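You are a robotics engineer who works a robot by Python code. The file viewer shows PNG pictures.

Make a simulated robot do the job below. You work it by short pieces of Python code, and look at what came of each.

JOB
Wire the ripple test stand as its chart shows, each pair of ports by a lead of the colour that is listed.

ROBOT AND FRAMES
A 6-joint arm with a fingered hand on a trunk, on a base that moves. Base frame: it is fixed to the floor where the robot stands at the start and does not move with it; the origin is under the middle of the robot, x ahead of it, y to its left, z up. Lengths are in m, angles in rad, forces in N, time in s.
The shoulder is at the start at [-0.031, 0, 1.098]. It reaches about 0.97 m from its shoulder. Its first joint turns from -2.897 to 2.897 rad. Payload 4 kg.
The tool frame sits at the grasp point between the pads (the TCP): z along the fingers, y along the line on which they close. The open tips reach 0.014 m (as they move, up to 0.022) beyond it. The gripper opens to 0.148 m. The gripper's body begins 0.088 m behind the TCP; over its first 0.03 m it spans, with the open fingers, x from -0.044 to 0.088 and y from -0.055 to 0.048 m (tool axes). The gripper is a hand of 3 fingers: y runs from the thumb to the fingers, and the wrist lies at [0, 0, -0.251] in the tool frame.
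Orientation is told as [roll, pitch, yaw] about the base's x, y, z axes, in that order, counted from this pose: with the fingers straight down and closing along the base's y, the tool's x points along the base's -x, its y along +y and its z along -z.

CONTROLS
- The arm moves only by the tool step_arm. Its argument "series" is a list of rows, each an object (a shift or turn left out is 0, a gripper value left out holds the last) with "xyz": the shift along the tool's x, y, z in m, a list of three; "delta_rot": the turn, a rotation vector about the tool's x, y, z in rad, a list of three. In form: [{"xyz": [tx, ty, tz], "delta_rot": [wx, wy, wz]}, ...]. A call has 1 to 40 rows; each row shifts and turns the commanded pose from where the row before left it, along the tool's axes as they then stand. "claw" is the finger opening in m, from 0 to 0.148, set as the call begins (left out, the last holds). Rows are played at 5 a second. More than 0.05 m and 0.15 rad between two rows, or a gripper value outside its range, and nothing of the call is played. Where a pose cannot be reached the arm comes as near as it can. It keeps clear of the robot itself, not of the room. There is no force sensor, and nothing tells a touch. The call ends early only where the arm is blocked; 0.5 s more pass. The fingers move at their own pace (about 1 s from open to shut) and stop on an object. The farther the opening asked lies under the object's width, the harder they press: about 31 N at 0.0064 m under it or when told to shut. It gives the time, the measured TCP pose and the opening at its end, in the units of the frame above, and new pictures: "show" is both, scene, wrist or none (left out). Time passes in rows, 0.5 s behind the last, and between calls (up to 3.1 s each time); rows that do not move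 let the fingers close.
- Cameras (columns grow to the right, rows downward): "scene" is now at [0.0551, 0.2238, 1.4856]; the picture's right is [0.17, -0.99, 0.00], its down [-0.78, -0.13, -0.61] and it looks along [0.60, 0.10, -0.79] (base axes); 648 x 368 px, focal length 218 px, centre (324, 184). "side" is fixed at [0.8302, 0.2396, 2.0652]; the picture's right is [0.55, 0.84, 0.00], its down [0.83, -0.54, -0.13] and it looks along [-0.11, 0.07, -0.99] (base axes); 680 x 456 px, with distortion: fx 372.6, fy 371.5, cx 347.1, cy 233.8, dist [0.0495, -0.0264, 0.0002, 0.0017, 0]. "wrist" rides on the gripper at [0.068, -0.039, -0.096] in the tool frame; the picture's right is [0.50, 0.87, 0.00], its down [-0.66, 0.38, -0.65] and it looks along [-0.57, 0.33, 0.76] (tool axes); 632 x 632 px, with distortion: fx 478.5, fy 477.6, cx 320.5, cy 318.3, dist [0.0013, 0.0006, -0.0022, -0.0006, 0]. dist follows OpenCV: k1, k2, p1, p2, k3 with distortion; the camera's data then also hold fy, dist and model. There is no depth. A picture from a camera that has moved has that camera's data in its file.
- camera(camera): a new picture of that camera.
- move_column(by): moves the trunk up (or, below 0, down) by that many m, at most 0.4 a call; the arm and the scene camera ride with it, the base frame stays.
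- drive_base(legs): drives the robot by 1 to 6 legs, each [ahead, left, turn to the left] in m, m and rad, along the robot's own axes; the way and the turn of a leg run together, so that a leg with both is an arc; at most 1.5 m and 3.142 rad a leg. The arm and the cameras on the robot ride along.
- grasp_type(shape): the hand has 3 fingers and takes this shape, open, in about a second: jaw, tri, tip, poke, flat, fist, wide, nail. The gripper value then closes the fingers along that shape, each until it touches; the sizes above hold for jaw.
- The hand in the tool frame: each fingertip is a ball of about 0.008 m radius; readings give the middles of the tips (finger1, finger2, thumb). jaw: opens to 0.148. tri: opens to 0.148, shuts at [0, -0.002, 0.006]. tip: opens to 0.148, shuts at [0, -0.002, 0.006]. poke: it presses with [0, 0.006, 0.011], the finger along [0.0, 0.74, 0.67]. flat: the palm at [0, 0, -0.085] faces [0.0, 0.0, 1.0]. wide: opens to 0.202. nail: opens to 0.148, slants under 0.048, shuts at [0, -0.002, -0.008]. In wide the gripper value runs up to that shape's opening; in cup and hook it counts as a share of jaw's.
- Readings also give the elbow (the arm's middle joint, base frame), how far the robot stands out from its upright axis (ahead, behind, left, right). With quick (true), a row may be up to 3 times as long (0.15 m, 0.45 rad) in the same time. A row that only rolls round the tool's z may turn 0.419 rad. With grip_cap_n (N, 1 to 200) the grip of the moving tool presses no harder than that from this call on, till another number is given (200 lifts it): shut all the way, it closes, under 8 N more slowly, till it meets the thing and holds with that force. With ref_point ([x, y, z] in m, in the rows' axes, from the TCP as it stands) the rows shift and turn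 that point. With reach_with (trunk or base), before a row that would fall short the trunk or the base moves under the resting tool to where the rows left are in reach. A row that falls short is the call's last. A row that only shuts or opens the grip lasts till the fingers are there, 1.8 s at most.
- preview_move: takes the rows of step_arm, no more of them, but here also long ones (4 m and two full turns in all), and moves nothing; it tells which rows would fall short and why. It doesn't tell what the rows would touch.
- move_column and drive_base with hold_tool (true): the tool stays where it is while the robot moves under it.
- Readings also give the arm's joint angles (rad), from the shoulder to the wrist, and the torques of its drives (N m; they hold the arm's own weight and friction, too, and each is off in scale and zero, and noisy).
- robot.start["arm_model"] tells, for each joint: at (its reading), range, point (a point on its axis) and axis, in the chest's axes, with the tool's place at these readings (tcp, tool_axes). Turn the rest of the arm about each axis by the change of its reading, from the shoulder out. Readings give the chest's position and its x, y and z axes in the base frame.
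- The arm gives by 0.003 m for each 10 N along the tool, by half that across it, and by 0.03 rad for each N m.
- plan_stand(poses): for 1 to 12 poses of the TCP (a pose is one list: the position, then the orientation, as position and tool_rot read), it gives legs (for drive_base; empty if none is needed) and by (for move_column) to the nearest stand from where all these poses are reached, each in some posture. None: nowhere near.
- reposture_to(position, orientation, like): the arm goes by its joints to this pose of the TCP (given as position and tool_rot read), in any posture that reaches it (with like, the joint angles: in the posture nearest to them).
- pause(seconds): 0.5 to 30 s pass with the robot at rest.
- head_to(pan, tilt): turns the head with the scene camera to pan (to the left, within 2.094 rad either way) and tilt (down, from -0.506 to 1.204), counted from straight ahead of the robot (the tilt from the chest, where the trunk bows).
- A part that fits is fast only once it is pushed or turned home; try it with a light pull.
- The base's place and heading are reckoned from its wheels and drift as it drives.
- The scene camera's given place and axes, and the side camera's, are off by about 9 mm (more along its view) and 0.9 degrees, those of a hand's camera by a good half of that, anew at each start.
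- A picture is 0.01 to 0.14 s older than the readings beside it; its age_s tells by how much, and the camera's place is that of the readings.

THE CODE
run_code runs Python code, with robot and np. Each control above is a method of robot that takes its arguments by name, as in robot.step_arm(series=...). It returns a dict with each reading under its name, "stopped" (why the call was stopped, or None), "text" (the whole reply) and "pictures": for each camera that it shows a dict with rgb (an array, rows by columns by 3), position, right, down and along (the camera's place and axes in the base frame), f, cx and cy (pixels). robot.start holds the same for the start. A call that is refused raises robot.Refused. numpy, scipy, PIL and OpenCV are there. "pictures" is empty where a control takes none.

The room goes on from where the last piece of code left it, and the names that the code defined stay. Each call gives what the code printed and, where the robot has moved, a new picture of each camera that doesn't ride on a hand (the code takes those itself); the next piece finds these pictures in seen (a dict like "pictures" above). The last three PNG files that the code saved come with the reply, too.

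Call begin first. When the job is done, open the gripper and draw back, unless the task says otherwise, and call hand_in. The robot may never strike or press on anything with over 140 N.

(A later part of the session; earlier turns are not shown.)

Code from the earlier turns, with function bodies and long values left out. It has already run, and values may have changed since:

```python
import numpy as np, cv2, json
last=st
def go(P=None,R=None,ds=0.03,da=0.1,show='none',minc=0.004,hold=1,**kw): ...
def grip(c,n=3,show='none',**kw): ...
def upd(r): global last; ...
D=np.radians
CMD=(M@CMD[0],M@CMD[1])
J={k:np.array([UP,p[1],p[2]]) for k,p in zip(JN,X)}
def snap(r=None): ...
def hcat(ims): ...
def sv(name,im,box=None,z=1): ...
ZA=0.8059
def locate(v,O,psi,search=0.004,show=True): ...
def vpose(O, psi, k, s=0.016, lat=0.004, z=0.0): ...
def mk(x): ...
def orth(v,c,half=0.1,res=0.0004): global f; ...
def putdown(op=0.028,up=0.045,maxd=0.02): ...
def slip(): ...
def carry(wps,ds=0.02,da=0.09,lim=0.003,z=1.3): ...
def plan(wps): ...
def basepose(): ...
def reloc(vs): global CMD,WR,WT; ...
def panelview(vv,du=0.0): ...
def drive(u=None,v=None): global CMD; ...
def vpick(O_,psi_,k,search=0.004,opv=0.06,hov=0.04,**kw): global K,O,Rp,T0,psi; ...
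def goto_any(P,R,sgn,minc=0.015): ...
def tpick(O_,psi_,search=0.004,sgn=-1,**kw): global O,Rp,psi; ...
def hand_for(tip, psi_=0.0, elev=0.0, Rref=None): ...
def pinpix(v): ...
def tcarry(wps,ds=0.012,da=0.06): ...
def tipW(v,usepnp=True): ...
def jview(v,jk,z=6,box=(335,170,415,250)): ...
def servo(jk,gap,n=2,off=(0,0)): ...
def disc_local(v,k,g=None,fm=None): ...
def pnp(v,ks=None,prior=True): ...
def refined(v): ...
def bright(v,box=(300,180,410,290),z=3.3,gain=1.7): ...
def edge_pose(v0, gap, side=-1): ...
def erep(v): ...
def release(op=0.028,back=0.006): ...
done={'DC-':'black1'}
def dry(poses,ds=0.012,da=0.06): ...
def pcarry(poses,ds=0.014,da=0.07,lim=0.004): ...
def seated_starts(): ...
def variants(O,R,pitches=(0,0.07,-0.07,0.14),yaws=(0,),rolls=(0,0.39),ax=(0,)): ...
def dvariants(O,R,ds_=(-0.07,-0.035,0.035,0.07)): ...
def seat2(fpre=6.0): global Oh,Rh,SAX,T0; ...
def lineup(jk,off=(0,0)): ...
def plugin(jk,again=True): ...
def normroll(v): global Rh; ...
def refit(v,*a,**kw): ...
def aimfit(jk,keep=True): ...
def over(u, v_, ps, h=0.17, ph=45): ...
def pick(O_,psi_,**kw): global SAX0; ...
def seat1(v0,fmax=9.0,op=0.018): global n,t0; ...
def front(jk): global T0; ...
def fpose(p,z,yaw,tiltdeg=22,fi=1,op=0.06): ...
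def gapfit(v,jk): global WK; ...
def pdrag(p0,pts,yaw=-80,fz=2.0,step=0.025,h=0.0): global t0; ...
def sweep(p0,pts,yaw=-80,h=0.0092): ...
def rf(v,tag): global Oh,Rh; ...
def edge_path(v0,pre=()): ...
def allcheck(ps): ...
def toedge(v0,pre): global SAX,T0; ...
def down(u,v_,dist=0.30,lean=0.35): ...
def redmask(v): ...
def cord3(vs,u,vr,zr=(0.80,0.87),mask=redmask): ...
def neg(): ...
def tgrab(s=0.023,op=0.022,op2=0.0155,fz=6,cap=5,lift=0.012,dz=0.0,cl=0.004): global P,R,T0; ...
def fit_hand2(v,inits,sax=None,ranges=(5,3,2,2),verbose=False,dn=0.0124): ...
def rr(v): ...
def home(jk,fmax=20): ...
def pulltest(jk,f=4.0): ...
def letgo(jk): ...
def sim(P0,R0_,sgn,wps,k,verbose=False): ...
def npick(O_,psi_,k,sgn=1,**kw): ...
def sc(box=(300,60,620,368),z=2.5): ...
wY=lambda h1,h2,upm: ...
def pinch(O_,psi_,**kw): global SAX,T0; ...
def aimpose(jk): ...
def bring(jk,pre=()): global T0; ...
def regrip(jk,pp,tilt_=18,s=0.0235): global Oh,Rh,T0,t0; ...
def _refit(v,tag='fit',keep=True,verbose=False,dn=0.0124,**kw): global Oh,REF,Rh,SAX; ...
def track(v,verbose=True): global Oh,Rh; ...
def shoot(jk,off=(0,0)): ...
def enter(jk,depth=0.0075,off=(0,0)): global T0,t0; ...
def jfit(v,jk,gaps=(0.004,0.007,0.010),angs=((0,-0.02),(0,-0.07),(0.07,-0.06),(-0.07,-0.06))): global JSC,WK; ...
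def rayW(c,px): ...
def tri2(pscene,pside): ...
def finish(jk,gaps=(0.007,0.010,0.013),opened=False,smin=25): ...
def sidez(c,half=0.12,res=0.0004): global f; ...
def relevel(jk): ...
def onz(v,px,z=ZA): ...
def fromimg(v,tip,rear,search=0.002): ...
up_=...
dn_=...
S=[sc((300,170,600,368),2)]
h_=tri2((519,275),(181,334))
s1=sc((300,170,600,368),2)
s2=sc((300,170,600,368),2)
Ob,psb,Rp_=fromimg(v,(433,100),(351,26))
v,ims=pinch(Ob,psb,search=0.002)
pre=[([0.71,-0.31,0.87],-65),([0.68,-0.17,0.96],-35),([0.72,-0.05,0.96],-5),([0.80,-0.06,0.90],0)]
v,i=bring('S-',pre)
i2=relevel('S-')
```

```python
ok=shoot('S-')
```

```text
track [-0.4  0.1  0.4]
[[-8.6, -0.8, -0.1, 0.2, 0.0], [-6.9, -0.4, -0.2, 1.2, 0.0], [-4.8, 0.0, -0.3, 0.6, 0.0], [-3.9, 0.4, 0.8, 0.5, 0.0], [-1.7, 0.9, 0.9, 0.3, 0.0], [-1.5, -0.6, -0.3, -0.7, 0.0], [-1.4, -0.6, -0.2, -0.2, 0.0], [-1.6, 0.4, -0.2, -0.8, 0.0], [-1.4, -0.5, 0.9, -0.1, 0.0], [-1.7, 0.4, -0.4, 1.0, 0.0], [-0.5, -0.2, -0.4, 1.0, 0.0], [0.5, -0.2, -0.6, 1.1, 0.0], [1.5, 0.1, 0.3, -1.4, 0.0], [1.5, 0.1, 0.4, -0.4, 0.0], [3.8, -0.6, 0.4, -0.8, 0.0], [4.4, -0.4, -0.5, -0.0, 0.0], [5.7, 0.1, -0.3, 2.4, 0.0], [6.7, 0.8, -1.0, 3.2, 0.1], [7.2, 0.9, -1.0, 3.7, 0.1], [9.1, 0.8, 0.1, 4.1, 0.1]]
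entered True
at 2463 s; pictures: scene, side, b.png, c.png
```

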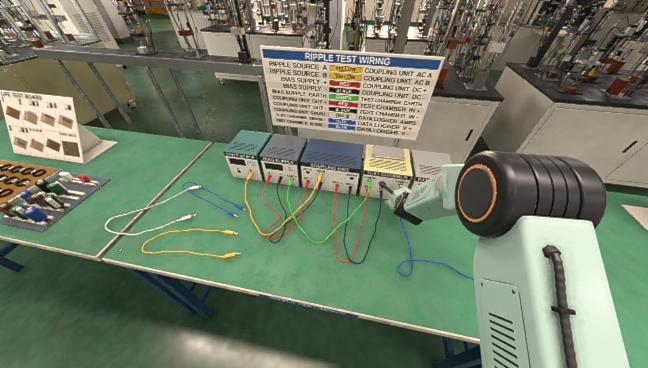

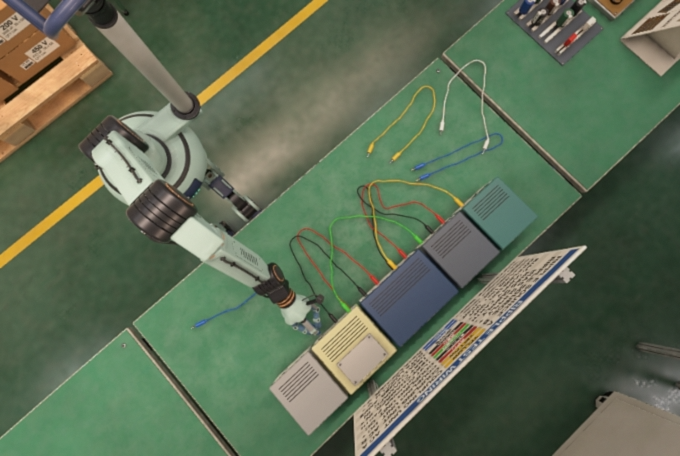

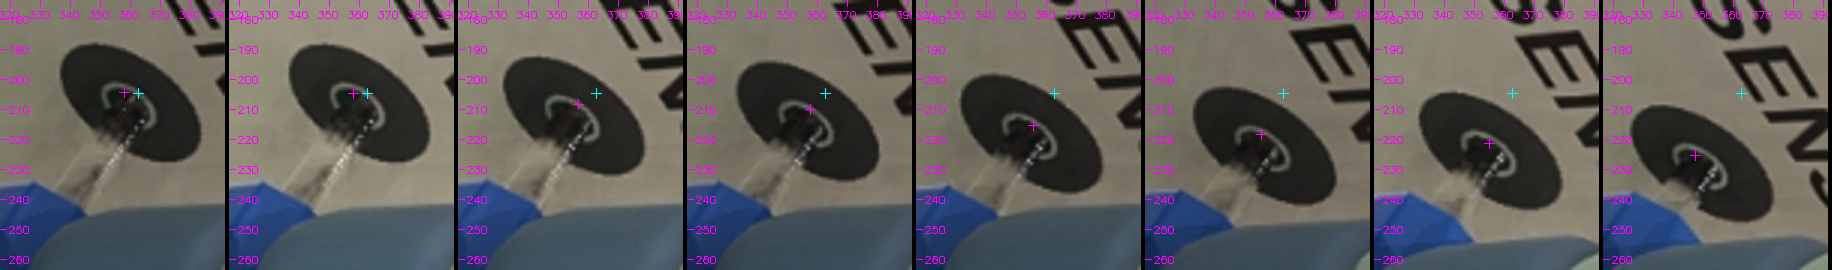

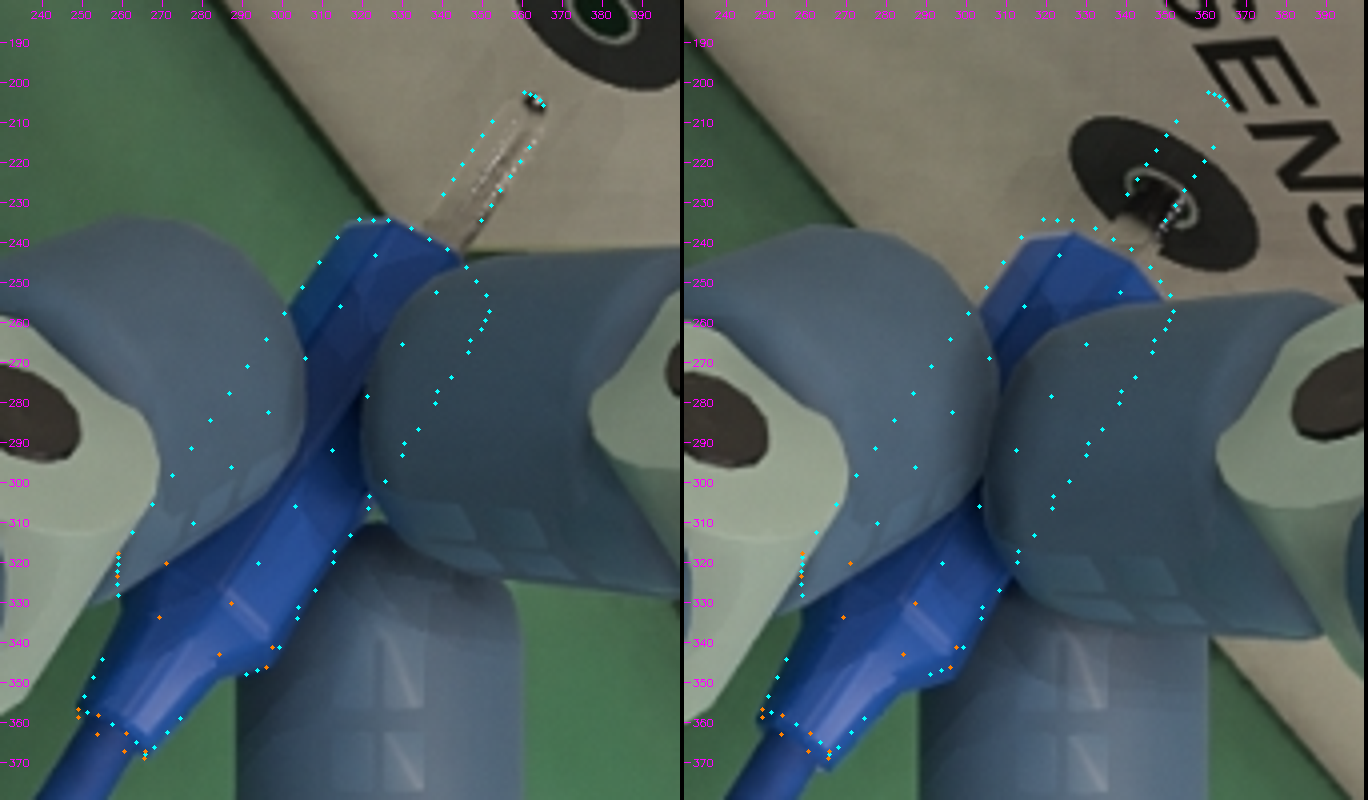

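```python
x=finish('S-')
done['S-']='blue2'
go([0.74,-0.06,1.0])
sv('b.png',sidez((0.66,-0.24),0.17,0.0005))
```

```text
S- gap mm 10.1 lat [-0.2  0.2] yaw,pitch [-1.6 -1.4] score 35.8
regrip err [0.4 0.3 0.6] r [12.4 10.1 12.1] F [ 4.4 -0.   0.6]
[(8.7, 2.8, 1.7), (10.6, 3.8, 1.7), (12.4, 4.7, 1.8), (13.2, 7.0, 2.1), (14.5, 9.2, 1.8), (15.2, 10.1, 1.1), (18.2, 11.1, 2.3), (19.8, 9.9, 0.9), (20.2, 15.3, 1.5), (20.6, 17.7, 0.3), (21.2, 21.9, -0.2)] lat [0.2 1.3] [-21.9  -0.1  -0.2] slip 1.9
pull [ 5.1 -0.5 -2. ] depth 19.6
re-press [-8.4  0.7 -0.2]
S- gap mm -0.1 lat [0.3 0. ] yaw,pitch [0.4 0.6] score 40.8
at 2488 s; pictures: scene, side, a.png, b.png
```

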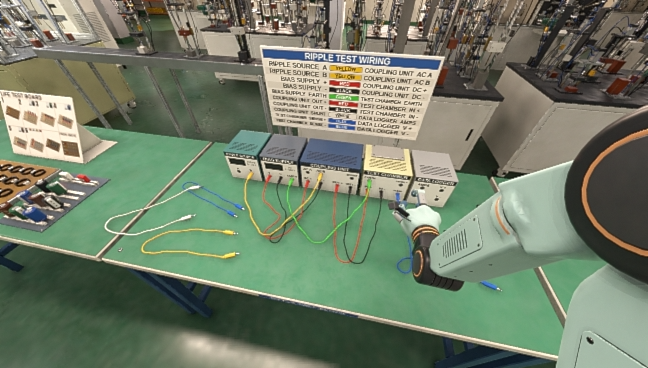

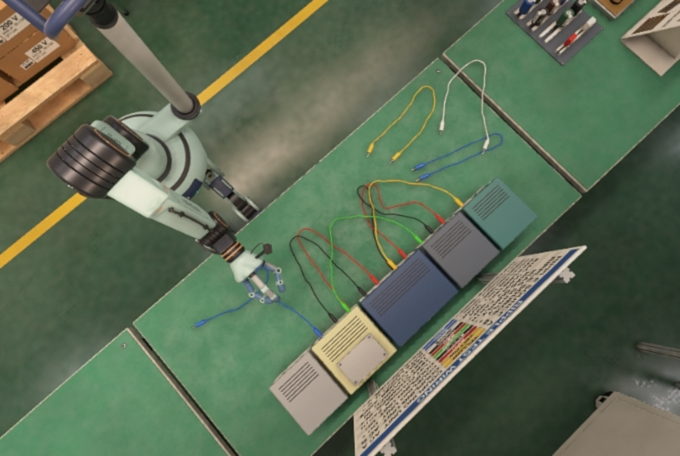

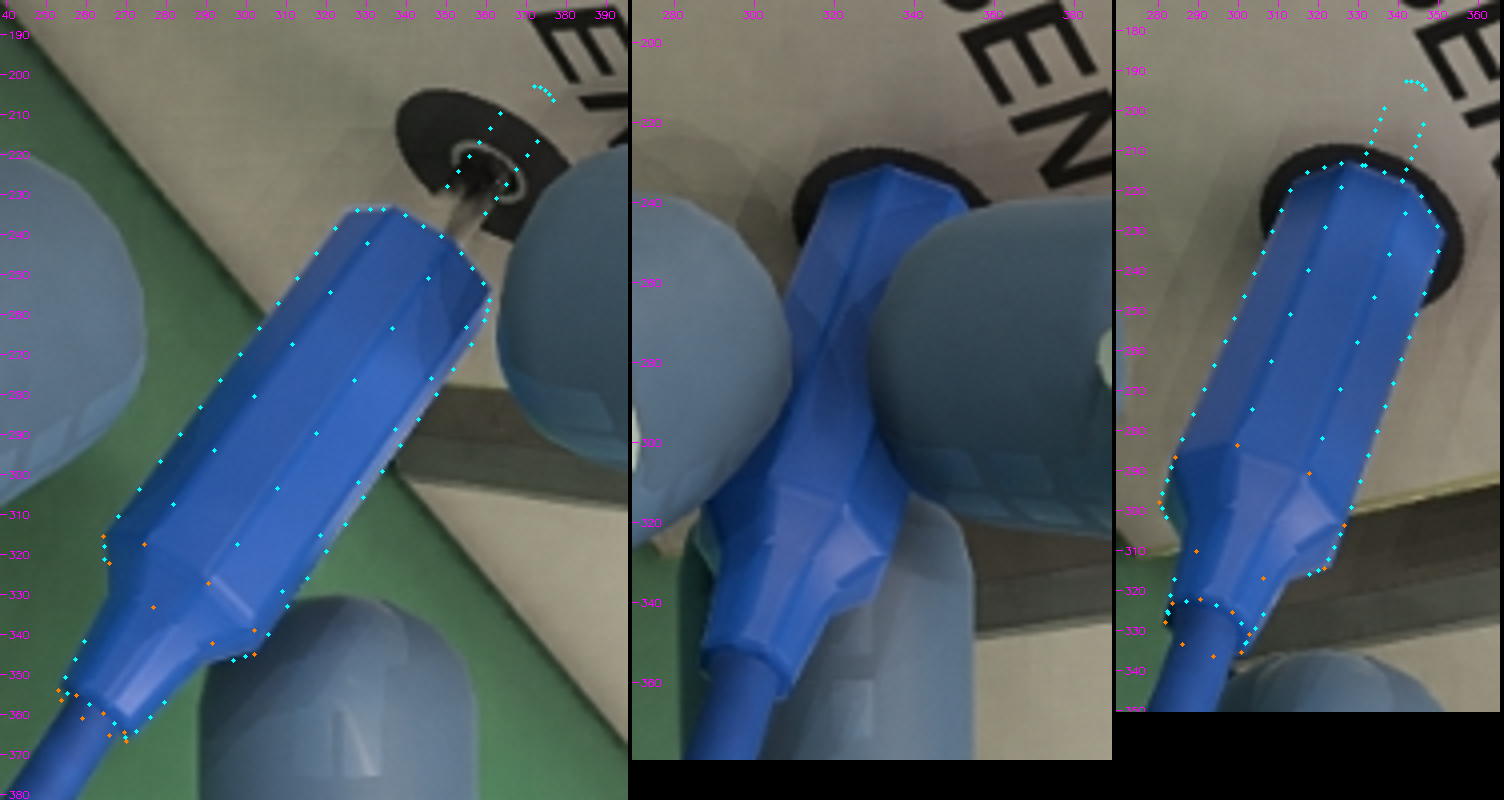

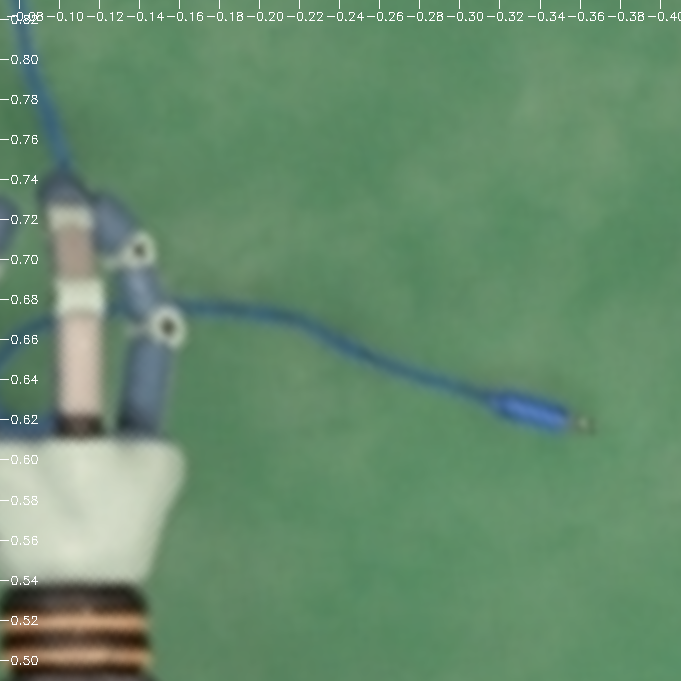

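```python
v,ims=pinch(np.array([0.620,-0.349,ZA]),D(-106),search=0.004)
sv('a.png',hcat(ims))
pre=[([0.63,-0.35,0.86],-100),([0.68,-0.30,0.90],-60),([0.75,-0.225,0.88],-15)]
v,i=bring('V-',pre)
i2=relevel('V-')
sv('a.png',hcat(ims+[i2]))
```

```text
plug [ 0.6195 -0.3473  0.8064] psi -105.7 roll 1.0 n 54 cost 12
down op 0.0146 err [ 1.6 -1.1 -0.1] tq [-0.65, -17.26, 0.94, -2.0, 0.44, 1.0, -0.09] [[-8.6, 2.6, 21.9], [-22.3, -11.2, 1.9], [-23.1, 15.0, 3.1]]
shut op 0.0134 err [ 1.1 -0.2 -2.1] tq [-0.28, -16.36, 0.91, -1.06, 0.89, 0.62, -0.2] [[-17.6, 0.7, 14.2], [-21.9, -12.1, 2.5], [-23.7, 11.6, 2.7]]
r [ 7.2 14.1 11.9]
held op 0.012 tip [10.5  8.3 39. ] x [-4.3 -1.1  0.3 -6.6 -0.7 -2.5] world psi,elev [-108.2    0.6] n 22 c 12.8 tips [[-13.6, -1.7, 16.2], [-19.5, -12.5, 1.8], [-21.9, 12.2, 4.1]]
SAX0 -18.3
r [ 8.  14.  15.2]
{'ok': True, 'margin': 0.22, 'dq': 0.09, 'q': array([ 0.26,  0.71,  1.92, -0.46, -0.63,  1.28]), 'sing': 0.63, 'table': 0.0229, 'box': 0.0785, 'chart': 0.2688}
[ 0.637 -0.311  0.872] r [ 8.  14.6 15.2] 0.012
[ 0.66  -0.266  0.912] r [ 8.  14.6 13.2] 0.013
[ 0.712 -0.215  0.892] r [ 8.  14.5 13.2] 0.0123
[ 0.822 -0.214  0.856] r [ 8.  14.5 13.2] 0.0118
fit score 21.1 alt [(18.3, 1.5)] tip [14.1  9.3 36.9] tilt 42.7 world [1.9 7. ] tips [[-12.3, 0.6, 15.9], [-20.2, -12.2, 3.5], [-21.7, 12.2, 4.6]]
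fit score 21.6 alt [] tip [14.7  9.5 36.3] tilt 44.0 world [-0.   1.5] tips [[-11.9, 0.6, 15.8], [-20.1, -12.2, 3.5], [-21.5, 12.2, 4.6]]
at 2517 s; pictures: scene, side, a.png
```

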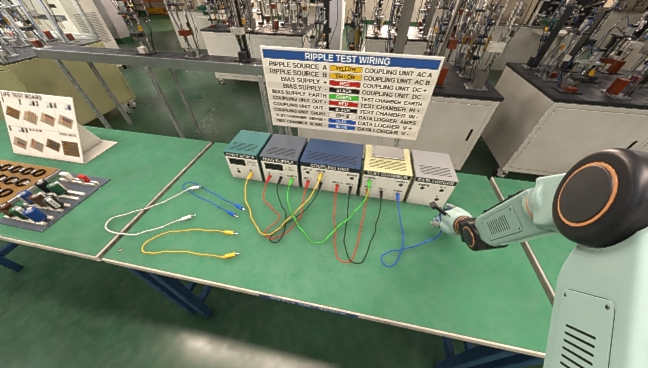

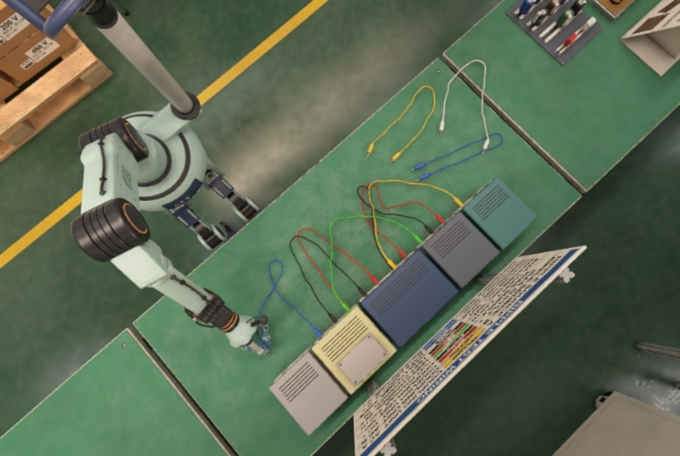

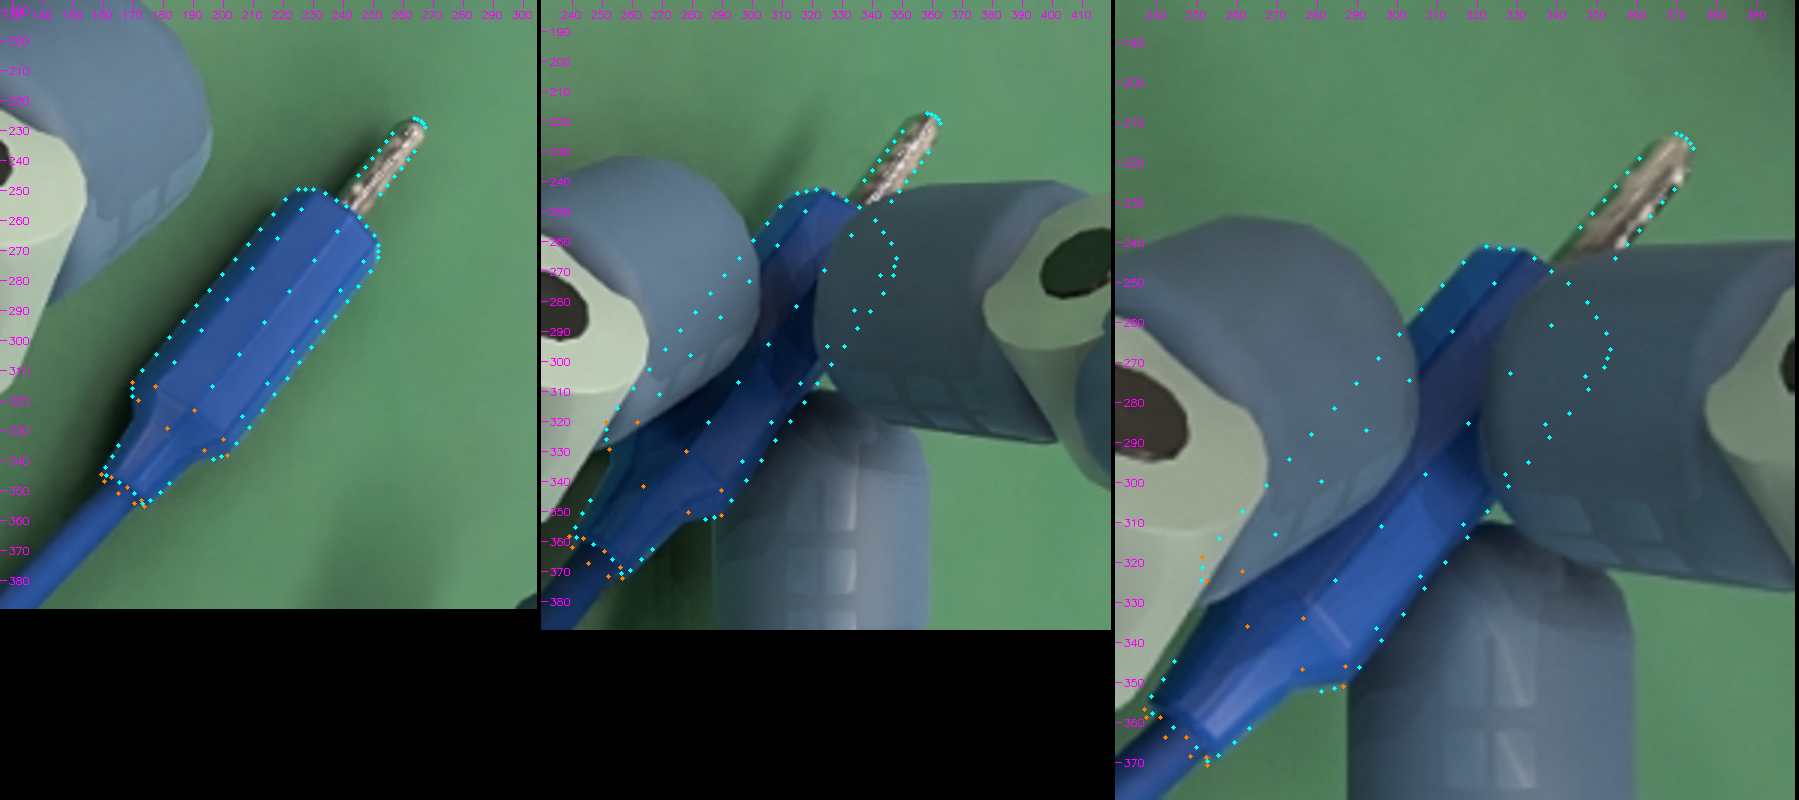

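```python
i2=relevel('V-');print(allcheck([hand_for(J['V-']+[0.008,0,0])]))
ok=shoot('V-')
```

```text
fit score 21.9 alt [] tip [15.   9.9 36.3] tilt 44.2 world [-0.1  0.1] tips [[-12.1, 0.1, 15.6], [-20.4, -12.2, 2.8], [-21.8, 12.1, 4.9]]
{'ok': True, 'margin': 0.745, 'dq': 0.07, 'q': array([ 0.2 ,  0.78,  1.6 , -0.78, -0.24,  1.69]), 'sing': 0.24, 'table': 0.0398, 'box': 0.0084, 'chart': 0.1988}
track [-0.2  0.   0.1]
[[-8.5, 0.3, -0.5, 0.5, 0.0], [-7.5, 0.4, -0.8, 0.7, 0.0], [-5.6, -0.6, 0.6, -1.2, 0.0], [-3.4, -0.4, 0.7, 0.6, 0.0], [-3.5, -0.3, 0.7, -0.3, 0.0], [-1.4, 0.1, 0.8, -0.3, 0.0], [-1.5, 0.0, 0.7, -0.2, 0.0], [-1.5, -0.0, -0.5, 0.7, 0.0], [-1.2, -0.8, -0.3, -0.4, 0.0], [-0.9, 0.7, 0.7, -2.1, 0.0], [-0.7, 0.7, 0.6, -0.8, 0.0], [-0.7, -0.3, -0.5, 0.3, 0.0], [-0.6, -0.4, -0.4, -0.6, 0.0], [1.4, 0.1, 0.6, 0.3, 0.0], [1.3, 0.1, 0.6, -0.9, 0.0], [3.5, 0.4, -0.5, 0.7, 0.0], [4.5, 0.5, -0.3, 0.0, 0.0], [5.2, -0.1, -0.2, 0.1, 0.0], [6.4, -0.8, -1.2, 2.3, 0.6], [7.6, 0.4, -1.3, 2.4, 1.1]]
entered True
at 2529 s; pictures: scene, side, b.png, c.png
```

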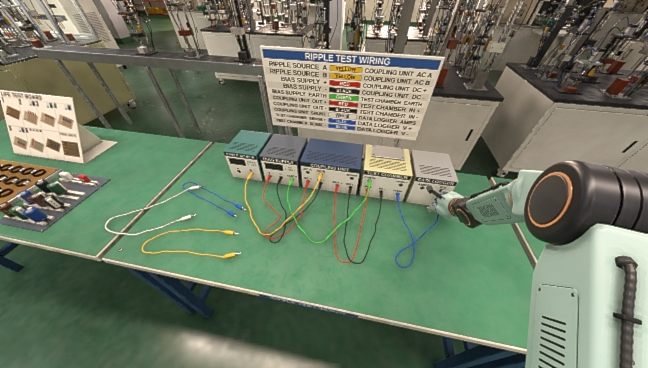

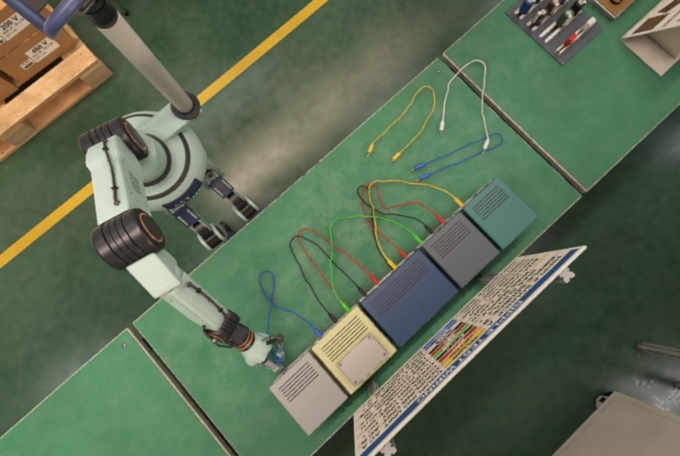

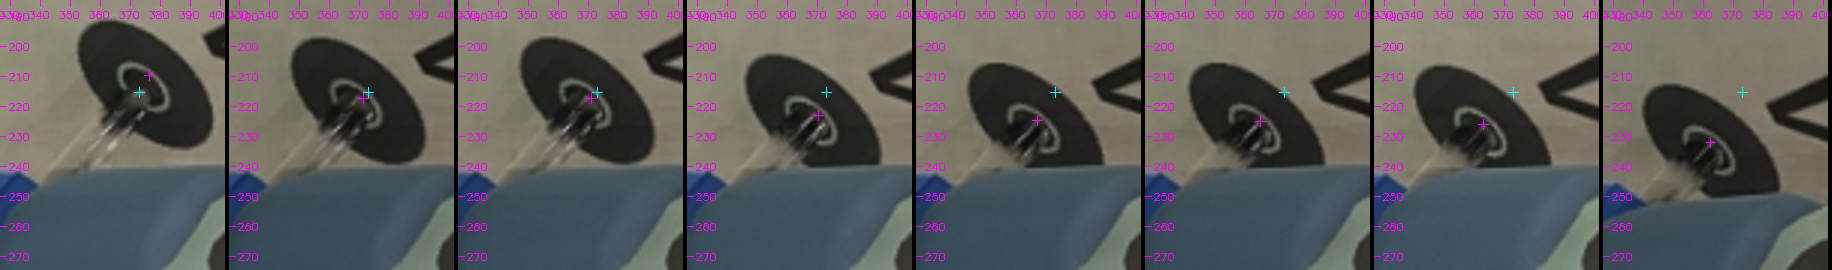

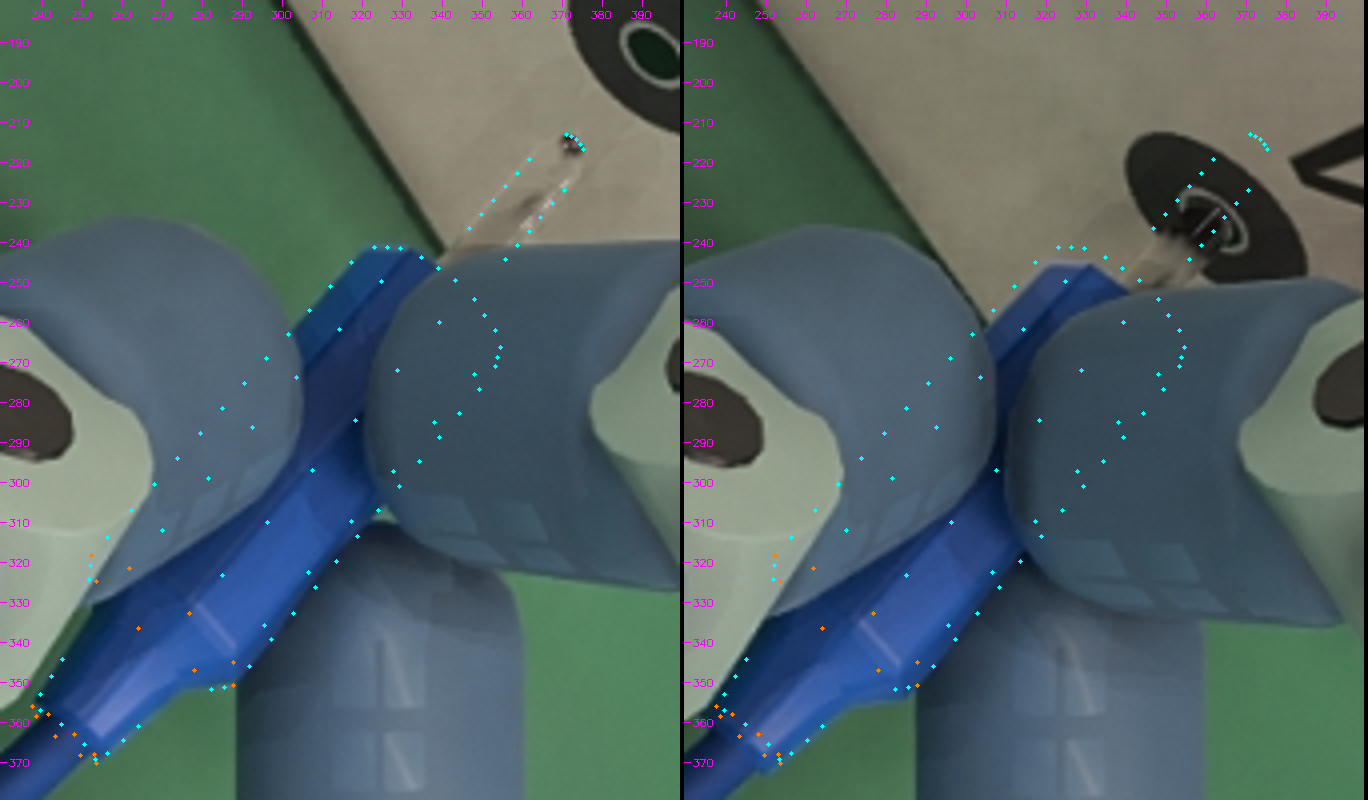

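```python
x=finish('V-')
done['V-']='blue2'
```

```text
V- gap mm 11.4 lat [-0.4  0.1] yaw,pitch [-1.2 -2.6] score 37.0
regrip err [-0.2 -0.9  0.1] r [12.9 11.7  8.8] F [ 2.2  0.7 -0.3]
[(7.5, 0.4, -0.1), (9.3, 3.0, 1.3), (11.6, 4.1, 1.7), (12.9, 2.3, -0.0), (13.5, 5.8, 0.3), (15.6, 8.7, 1.3), (17.7, 10.4, 1.7), (20.1, 9.1, 2.1), (19.9, 12.8, 2.7), (20.9, 17.7, 2.2), (20.9, 20.0, 2.0), (21.3, 24.6, 0.5)] lat [ 1.1 -0.6] [-24.6   0.7   0.5] slip 1.7
pull [ 7.6  0.8 -3.8] depth 19.4
re-press [-4.5  0.4  0.2]
V- gap mm -0.0 lat [ 0.2 -0. ] yaw,pitch [-0.   0.6] score 39.8
at 2552 s; pictures: scene, side, a.png
```

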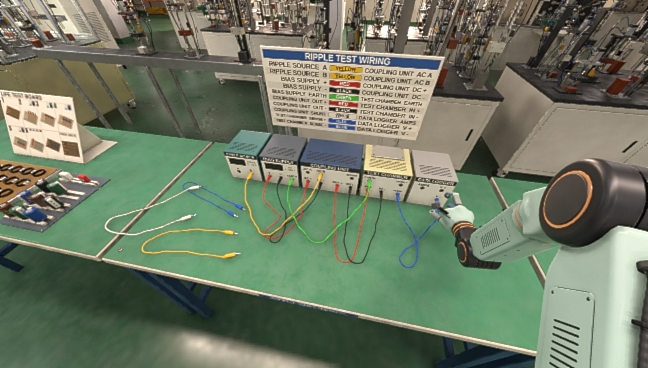

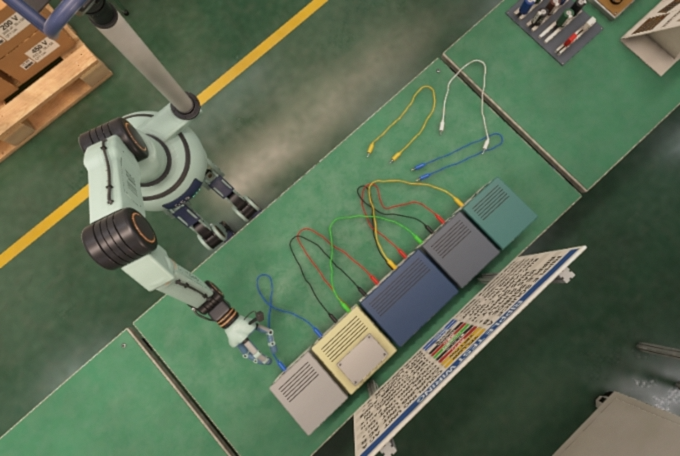

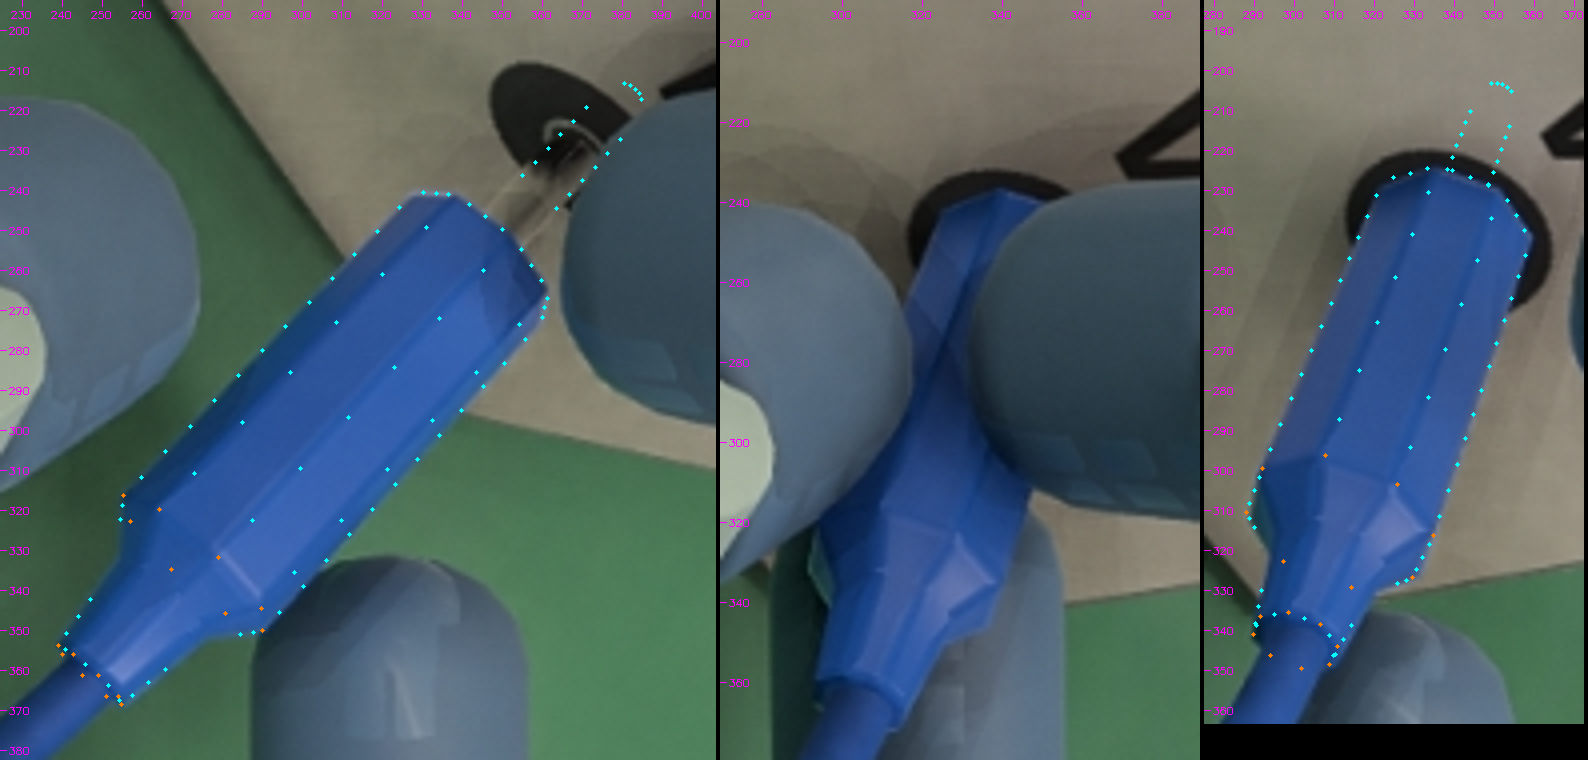

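```python
go([0.73,-0.18,1.03]);grip(0.14,n=2,grip_cap_n=200)
v=down(0.70,-0.10,0.34)
drive(0.22,0.55);HEAD=np.array([basepose()[0]+0.06,basepose()[1]+0.23,1.50])
vs=[panelview(0.60),panelview(0.46),panelview(0.33)];reloc(vs)
v=down(0.70,0.70,0.33)
v2=down(0.76,0.62,0.30)
im=orth([v,v2],(0.73,0.69),0.19,0.0004)
sv('a.png',hcat([v['rgb'],im]))
```

```text
base [0.221 0.574 0.007]
reloc [['A'], ['A', 'ACA'], ['ACA', 'SH']] [ 1.5 -6.7  0.  -6.1] rms 0.38 base [0.222 0.572 0.   ]
at 2578 s; pictures: scene, side, a.png
```

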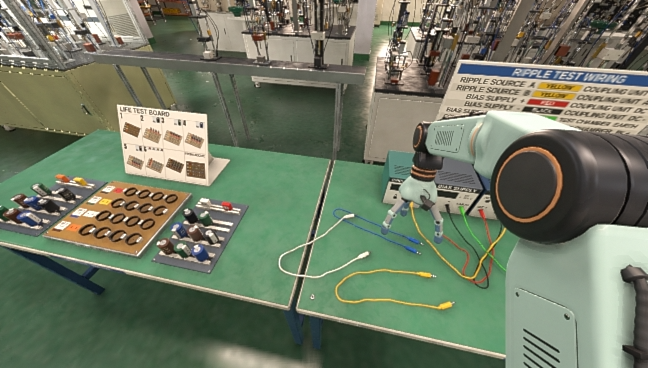

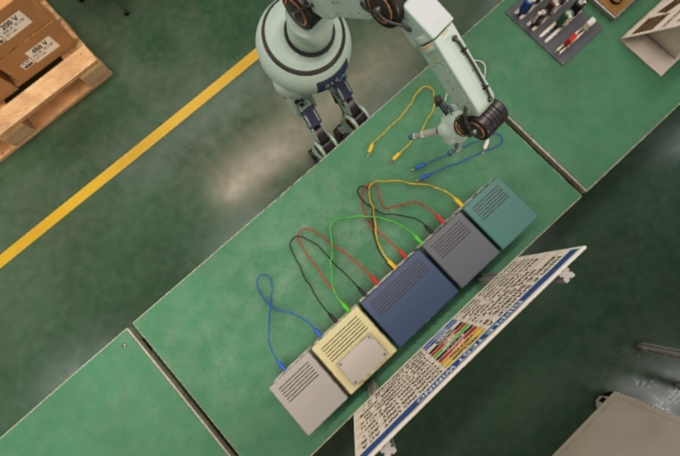

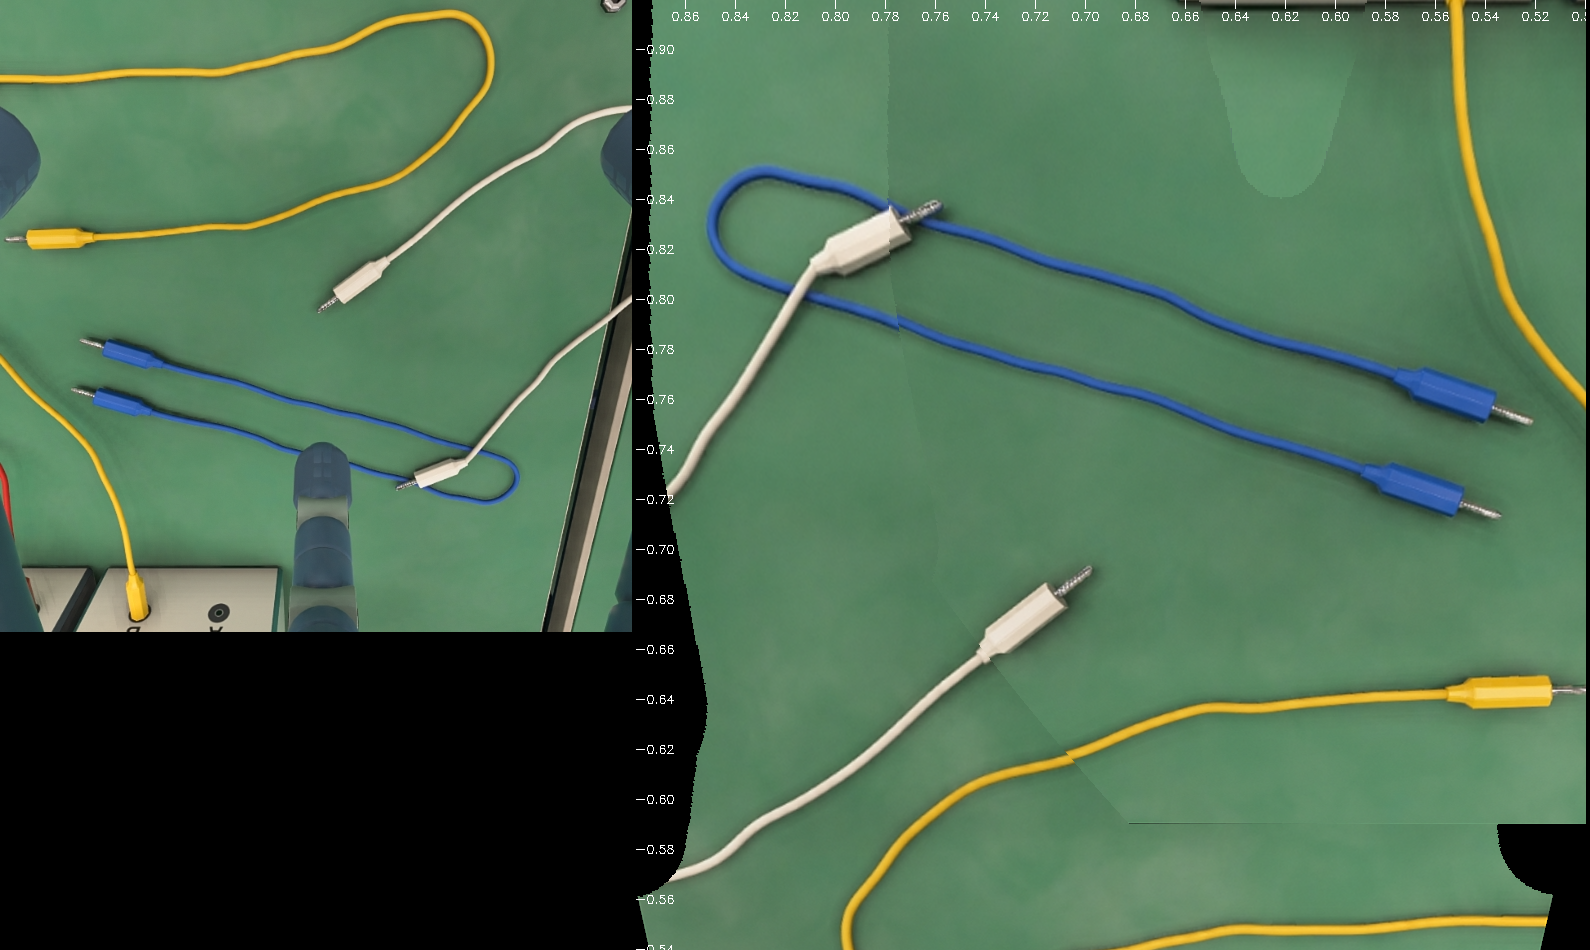

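```python
Ow,psw,Rp_=locate(v,[0.681,0.711,ZA],D(-53),search=0.002)
up_=[((0.665,0.745,0.89),-45,10),((0.68,0.78,1.03),-20,30),((0.74,0.775,1.17),10,45),((0.80,0.76,1.32),20,55),((0.83,0.75,1.44),25,55),((0.82,0.73,1.53),25,55),((0.70,0.60,1.535),15,55),((0.60,0.47,1.535),0,55)]
for k in (-1,0):
    P0,R0_=vpose(Ow,psw,k,z=0.02);print(k,sim(P0,R0_,1,up_,k,verbose=(k==-1)))
```

```text
plug [0.682  0.711  0.8058] psi -52.2 roll 11.0 n 56 cost 10
(0.665, 0.745, 0.89) [-0.45  0.46  1.87 -0.39  0.64  1.01] 0.69 0.23
(0.68, 0.78, 1.03) [-0.64  0.21  1.94 -0.83  0.73  1.03] 0.63 0.19
(0.74, 0.775, 1.17) [-0.48 -0.01  1.9  -0.68  0.43  0.28] 0.62 0.19
(0.8, 0.76, 1.32) [-0.33 -0.02  1.56 -0.01  0.5  -0.57] 0.62 0.19
(0.83, 0.75, 1.44) [-0.24  0.13  1.    0.17  0.92 -0.77] 0.62 0.19
-1 None
0 None
at 2578 s; pictures: none, as the robot has not moved
```

```python
up_=[((0.665,0.745,0.89),-45,10),((0.68,0.78,1.03),-20,30),((0.74,0.775,1.17),10,45),((0.80,0.76,1.32),20,55),((0.81,0.75,1.43),25,55),((0.77,0.72,1.52),25,55),((0.69,0.60,1.535),15,55),((0.60,0.47,1.535),0,55)]
P0,R0_=vpose(Ow,psw,-1,z=0.02);r_=sim(P0,R0_,1,up_,-1);print(r_);assert r_ and r_['m']>0.1 and r_['head']>0.16
ims=npick(Ow,psw,-1,search=0.002)
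sv('a.png',hcat(ims));print(rr(snap()),last['opening'])
```

```text
{'m': 0.62, 'sing': 0.43, 'head': 0.19, 'dq': 0.2, 'cl': 0.213}
plug [0.6817 0.7106 0.8065] psi -51.9 roll 0.0 n 55 cost 11
down op 0.0249 err [-2.7  1.3 -0.4] tq [-1.64, -17.0, 1.21, -3.76, -0.03, -0.05, -0.08] [[-17.6, 14.1, 2.2], [-0.3, -14.6, 1.2], [-34.9, -15.3, 1.2]]
shut op 0.0175 err [-2.5  2.  -1.7] tq [-0.51, -18.64, 0.8, -3.28, -0.09, -0.01, -0.12] [[-18.1, 11.8, 1.6], [-7.1, -11.8, 1.8], [-31.3, -12.5, 2.4]]
up op 0.0161 err [-2.7  2.5 17.5] tq [-0.69, -19.07, 0.6, -5.07, 0.07, 0.08, -0.2] [[-18.7, 12.0, 20.8], [-7.7, -11.6, 21.1], [-31.8, -11.9, 20.4]]
[16.6 13.1 15. ] 0.0161
at 2597 s; pictures: scene, side, a.png
```

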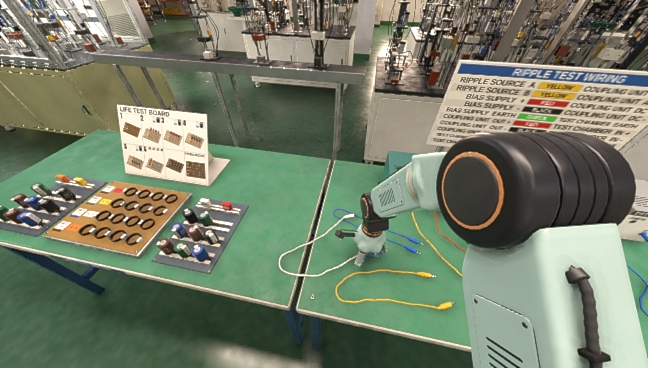

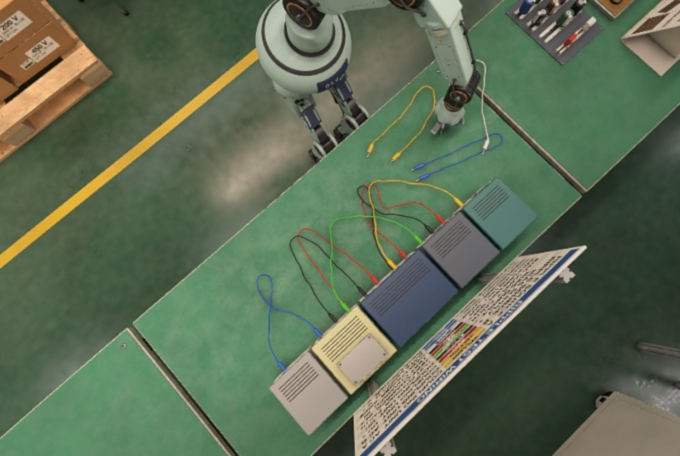

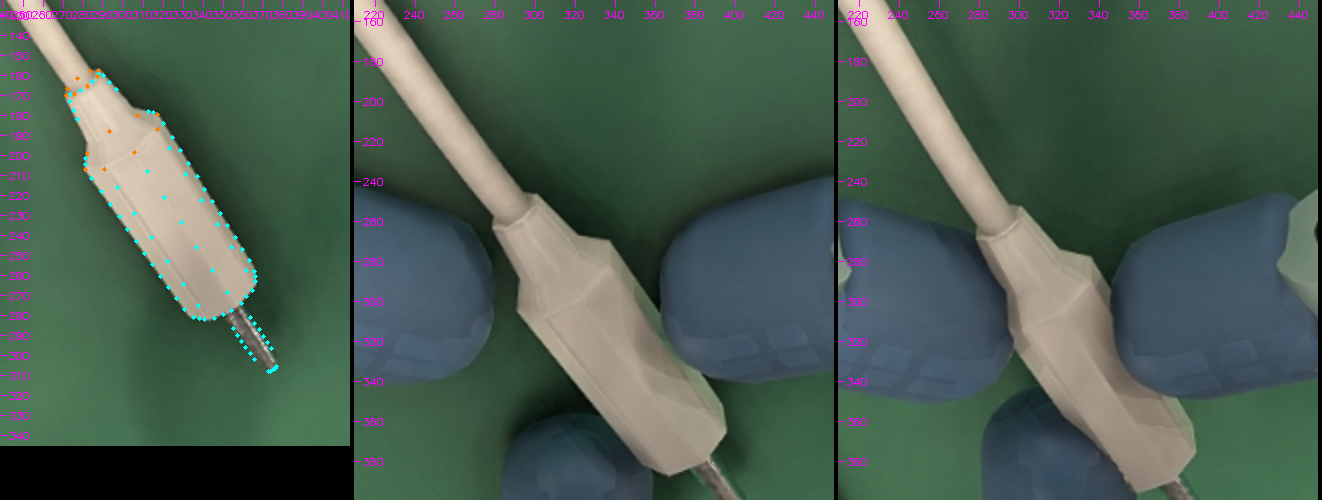

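```python
ims=carry(up_[:3],ds=0.015,da=0.07);S=[sc((230,150,480,340),2.3)]
if slip()<0.003: ims+=carry(up_[3:5],ds=0.012,da=0.07);S.append(sc((230,150,480,340),2.3))
if slip()<0.003: ims+=carry(up_[5:6],ds=0.008,da=0.07);upd(robot.pause(seconds=1));S.append(sc((230,150,480,340),2.3))
sv('b.png',hcat(S));sv('a.png',hcat(ims[1::2]))
```

```text
[0.66 0.74 0.89] slip 1.8 op 0.0159 q [-0.45  0.46  1.88 -0.4   0.64  1.02]
[0.68 0.78 1.03] slip 1.0 op 0.0161 q [-0.64  0.21  1.94 -0.83  0.73  1.03]
[0.74 0.78 1.17] slip 1.0 op 0.0161 q [-0.48 -0.02  1.9  -0.68  0.43  0.27]
[0.8  0.76 1.32] slip 1.1 op 0.016 q [-0.33 -0.03  1.56 -0.01  0.5  -0.57]
[0.81 0.75 1.43] slip 1.1 op 0.016 q [-0.26  0.05  1.15  0.17  0.85 -0.77]
[0.77 0.72 1.52] slip 1.1 op 0.016 q [-0.21  0.05  0.84  0.18  1.16 -0.76]
at 2615 s; pictures: scene, side, b.png, a.png
```

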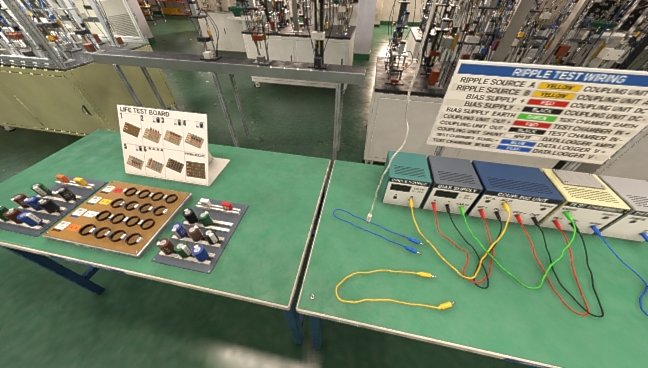

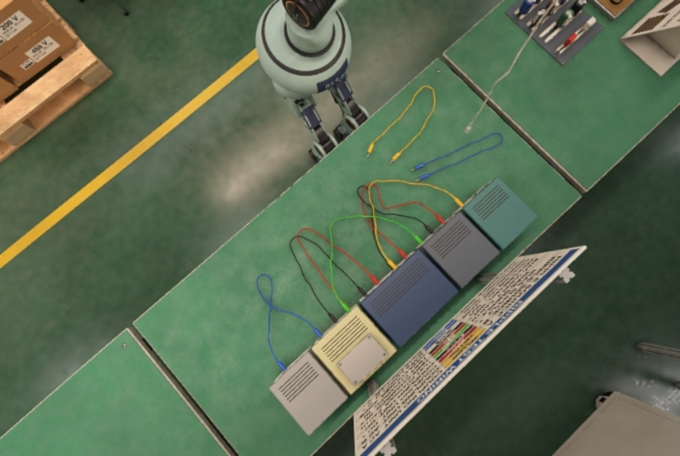

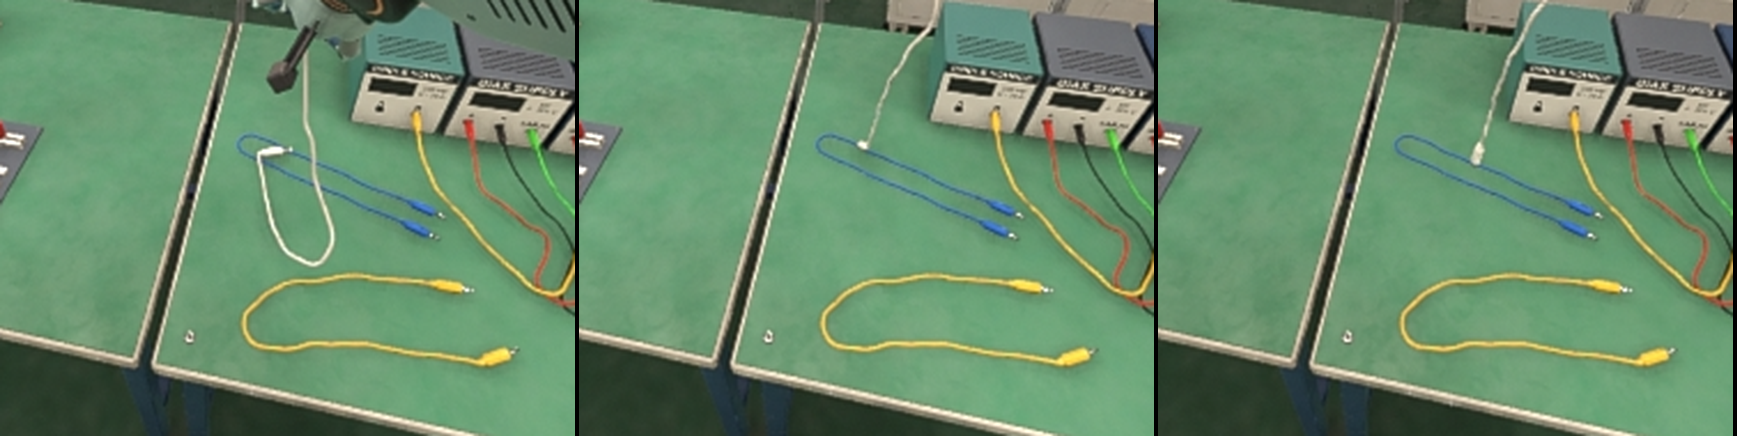

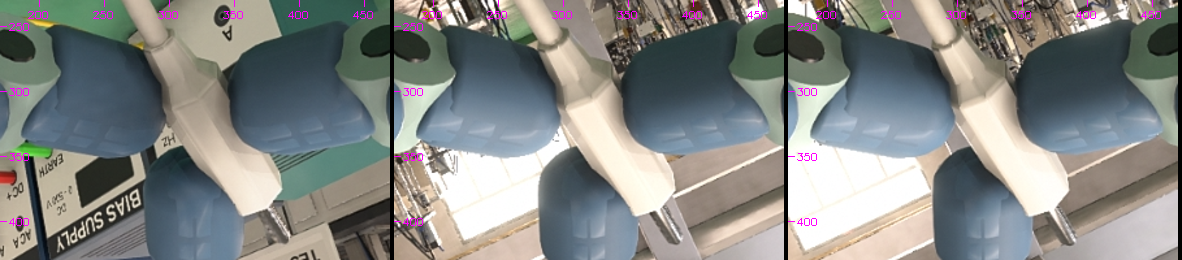

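```python
ims=carry([((0.70,0.62,1.54),15,55),((0.625,0.47,1.54),0,55)],ds=0.011,da=0.06)
assert slip()<0.003
drive(0.205,0.0);HEAD=np.array([basepose()[0]+0.06,basepose()[1]+0.23,1.50])
upd(robot.pause(seconds=2));print(CMD[0],slip())
```

```text
[0.7  0.62 1.54] slip 1.1 op 0.016 q [ 0.02 -0.18  1.06  0.26  1.18 -0.78]
[0.62 0.47 1.54] slip 1.1 op 0.016 q [ 0.64 -0.32  1.21  0.59  1.28 -1.03]
base [ 0.207 -0.012  0.006]
[ 0.6077 -0.1097  1.5399] 0.0011000000000000003
at 2633 s; pictures: scene, side
```

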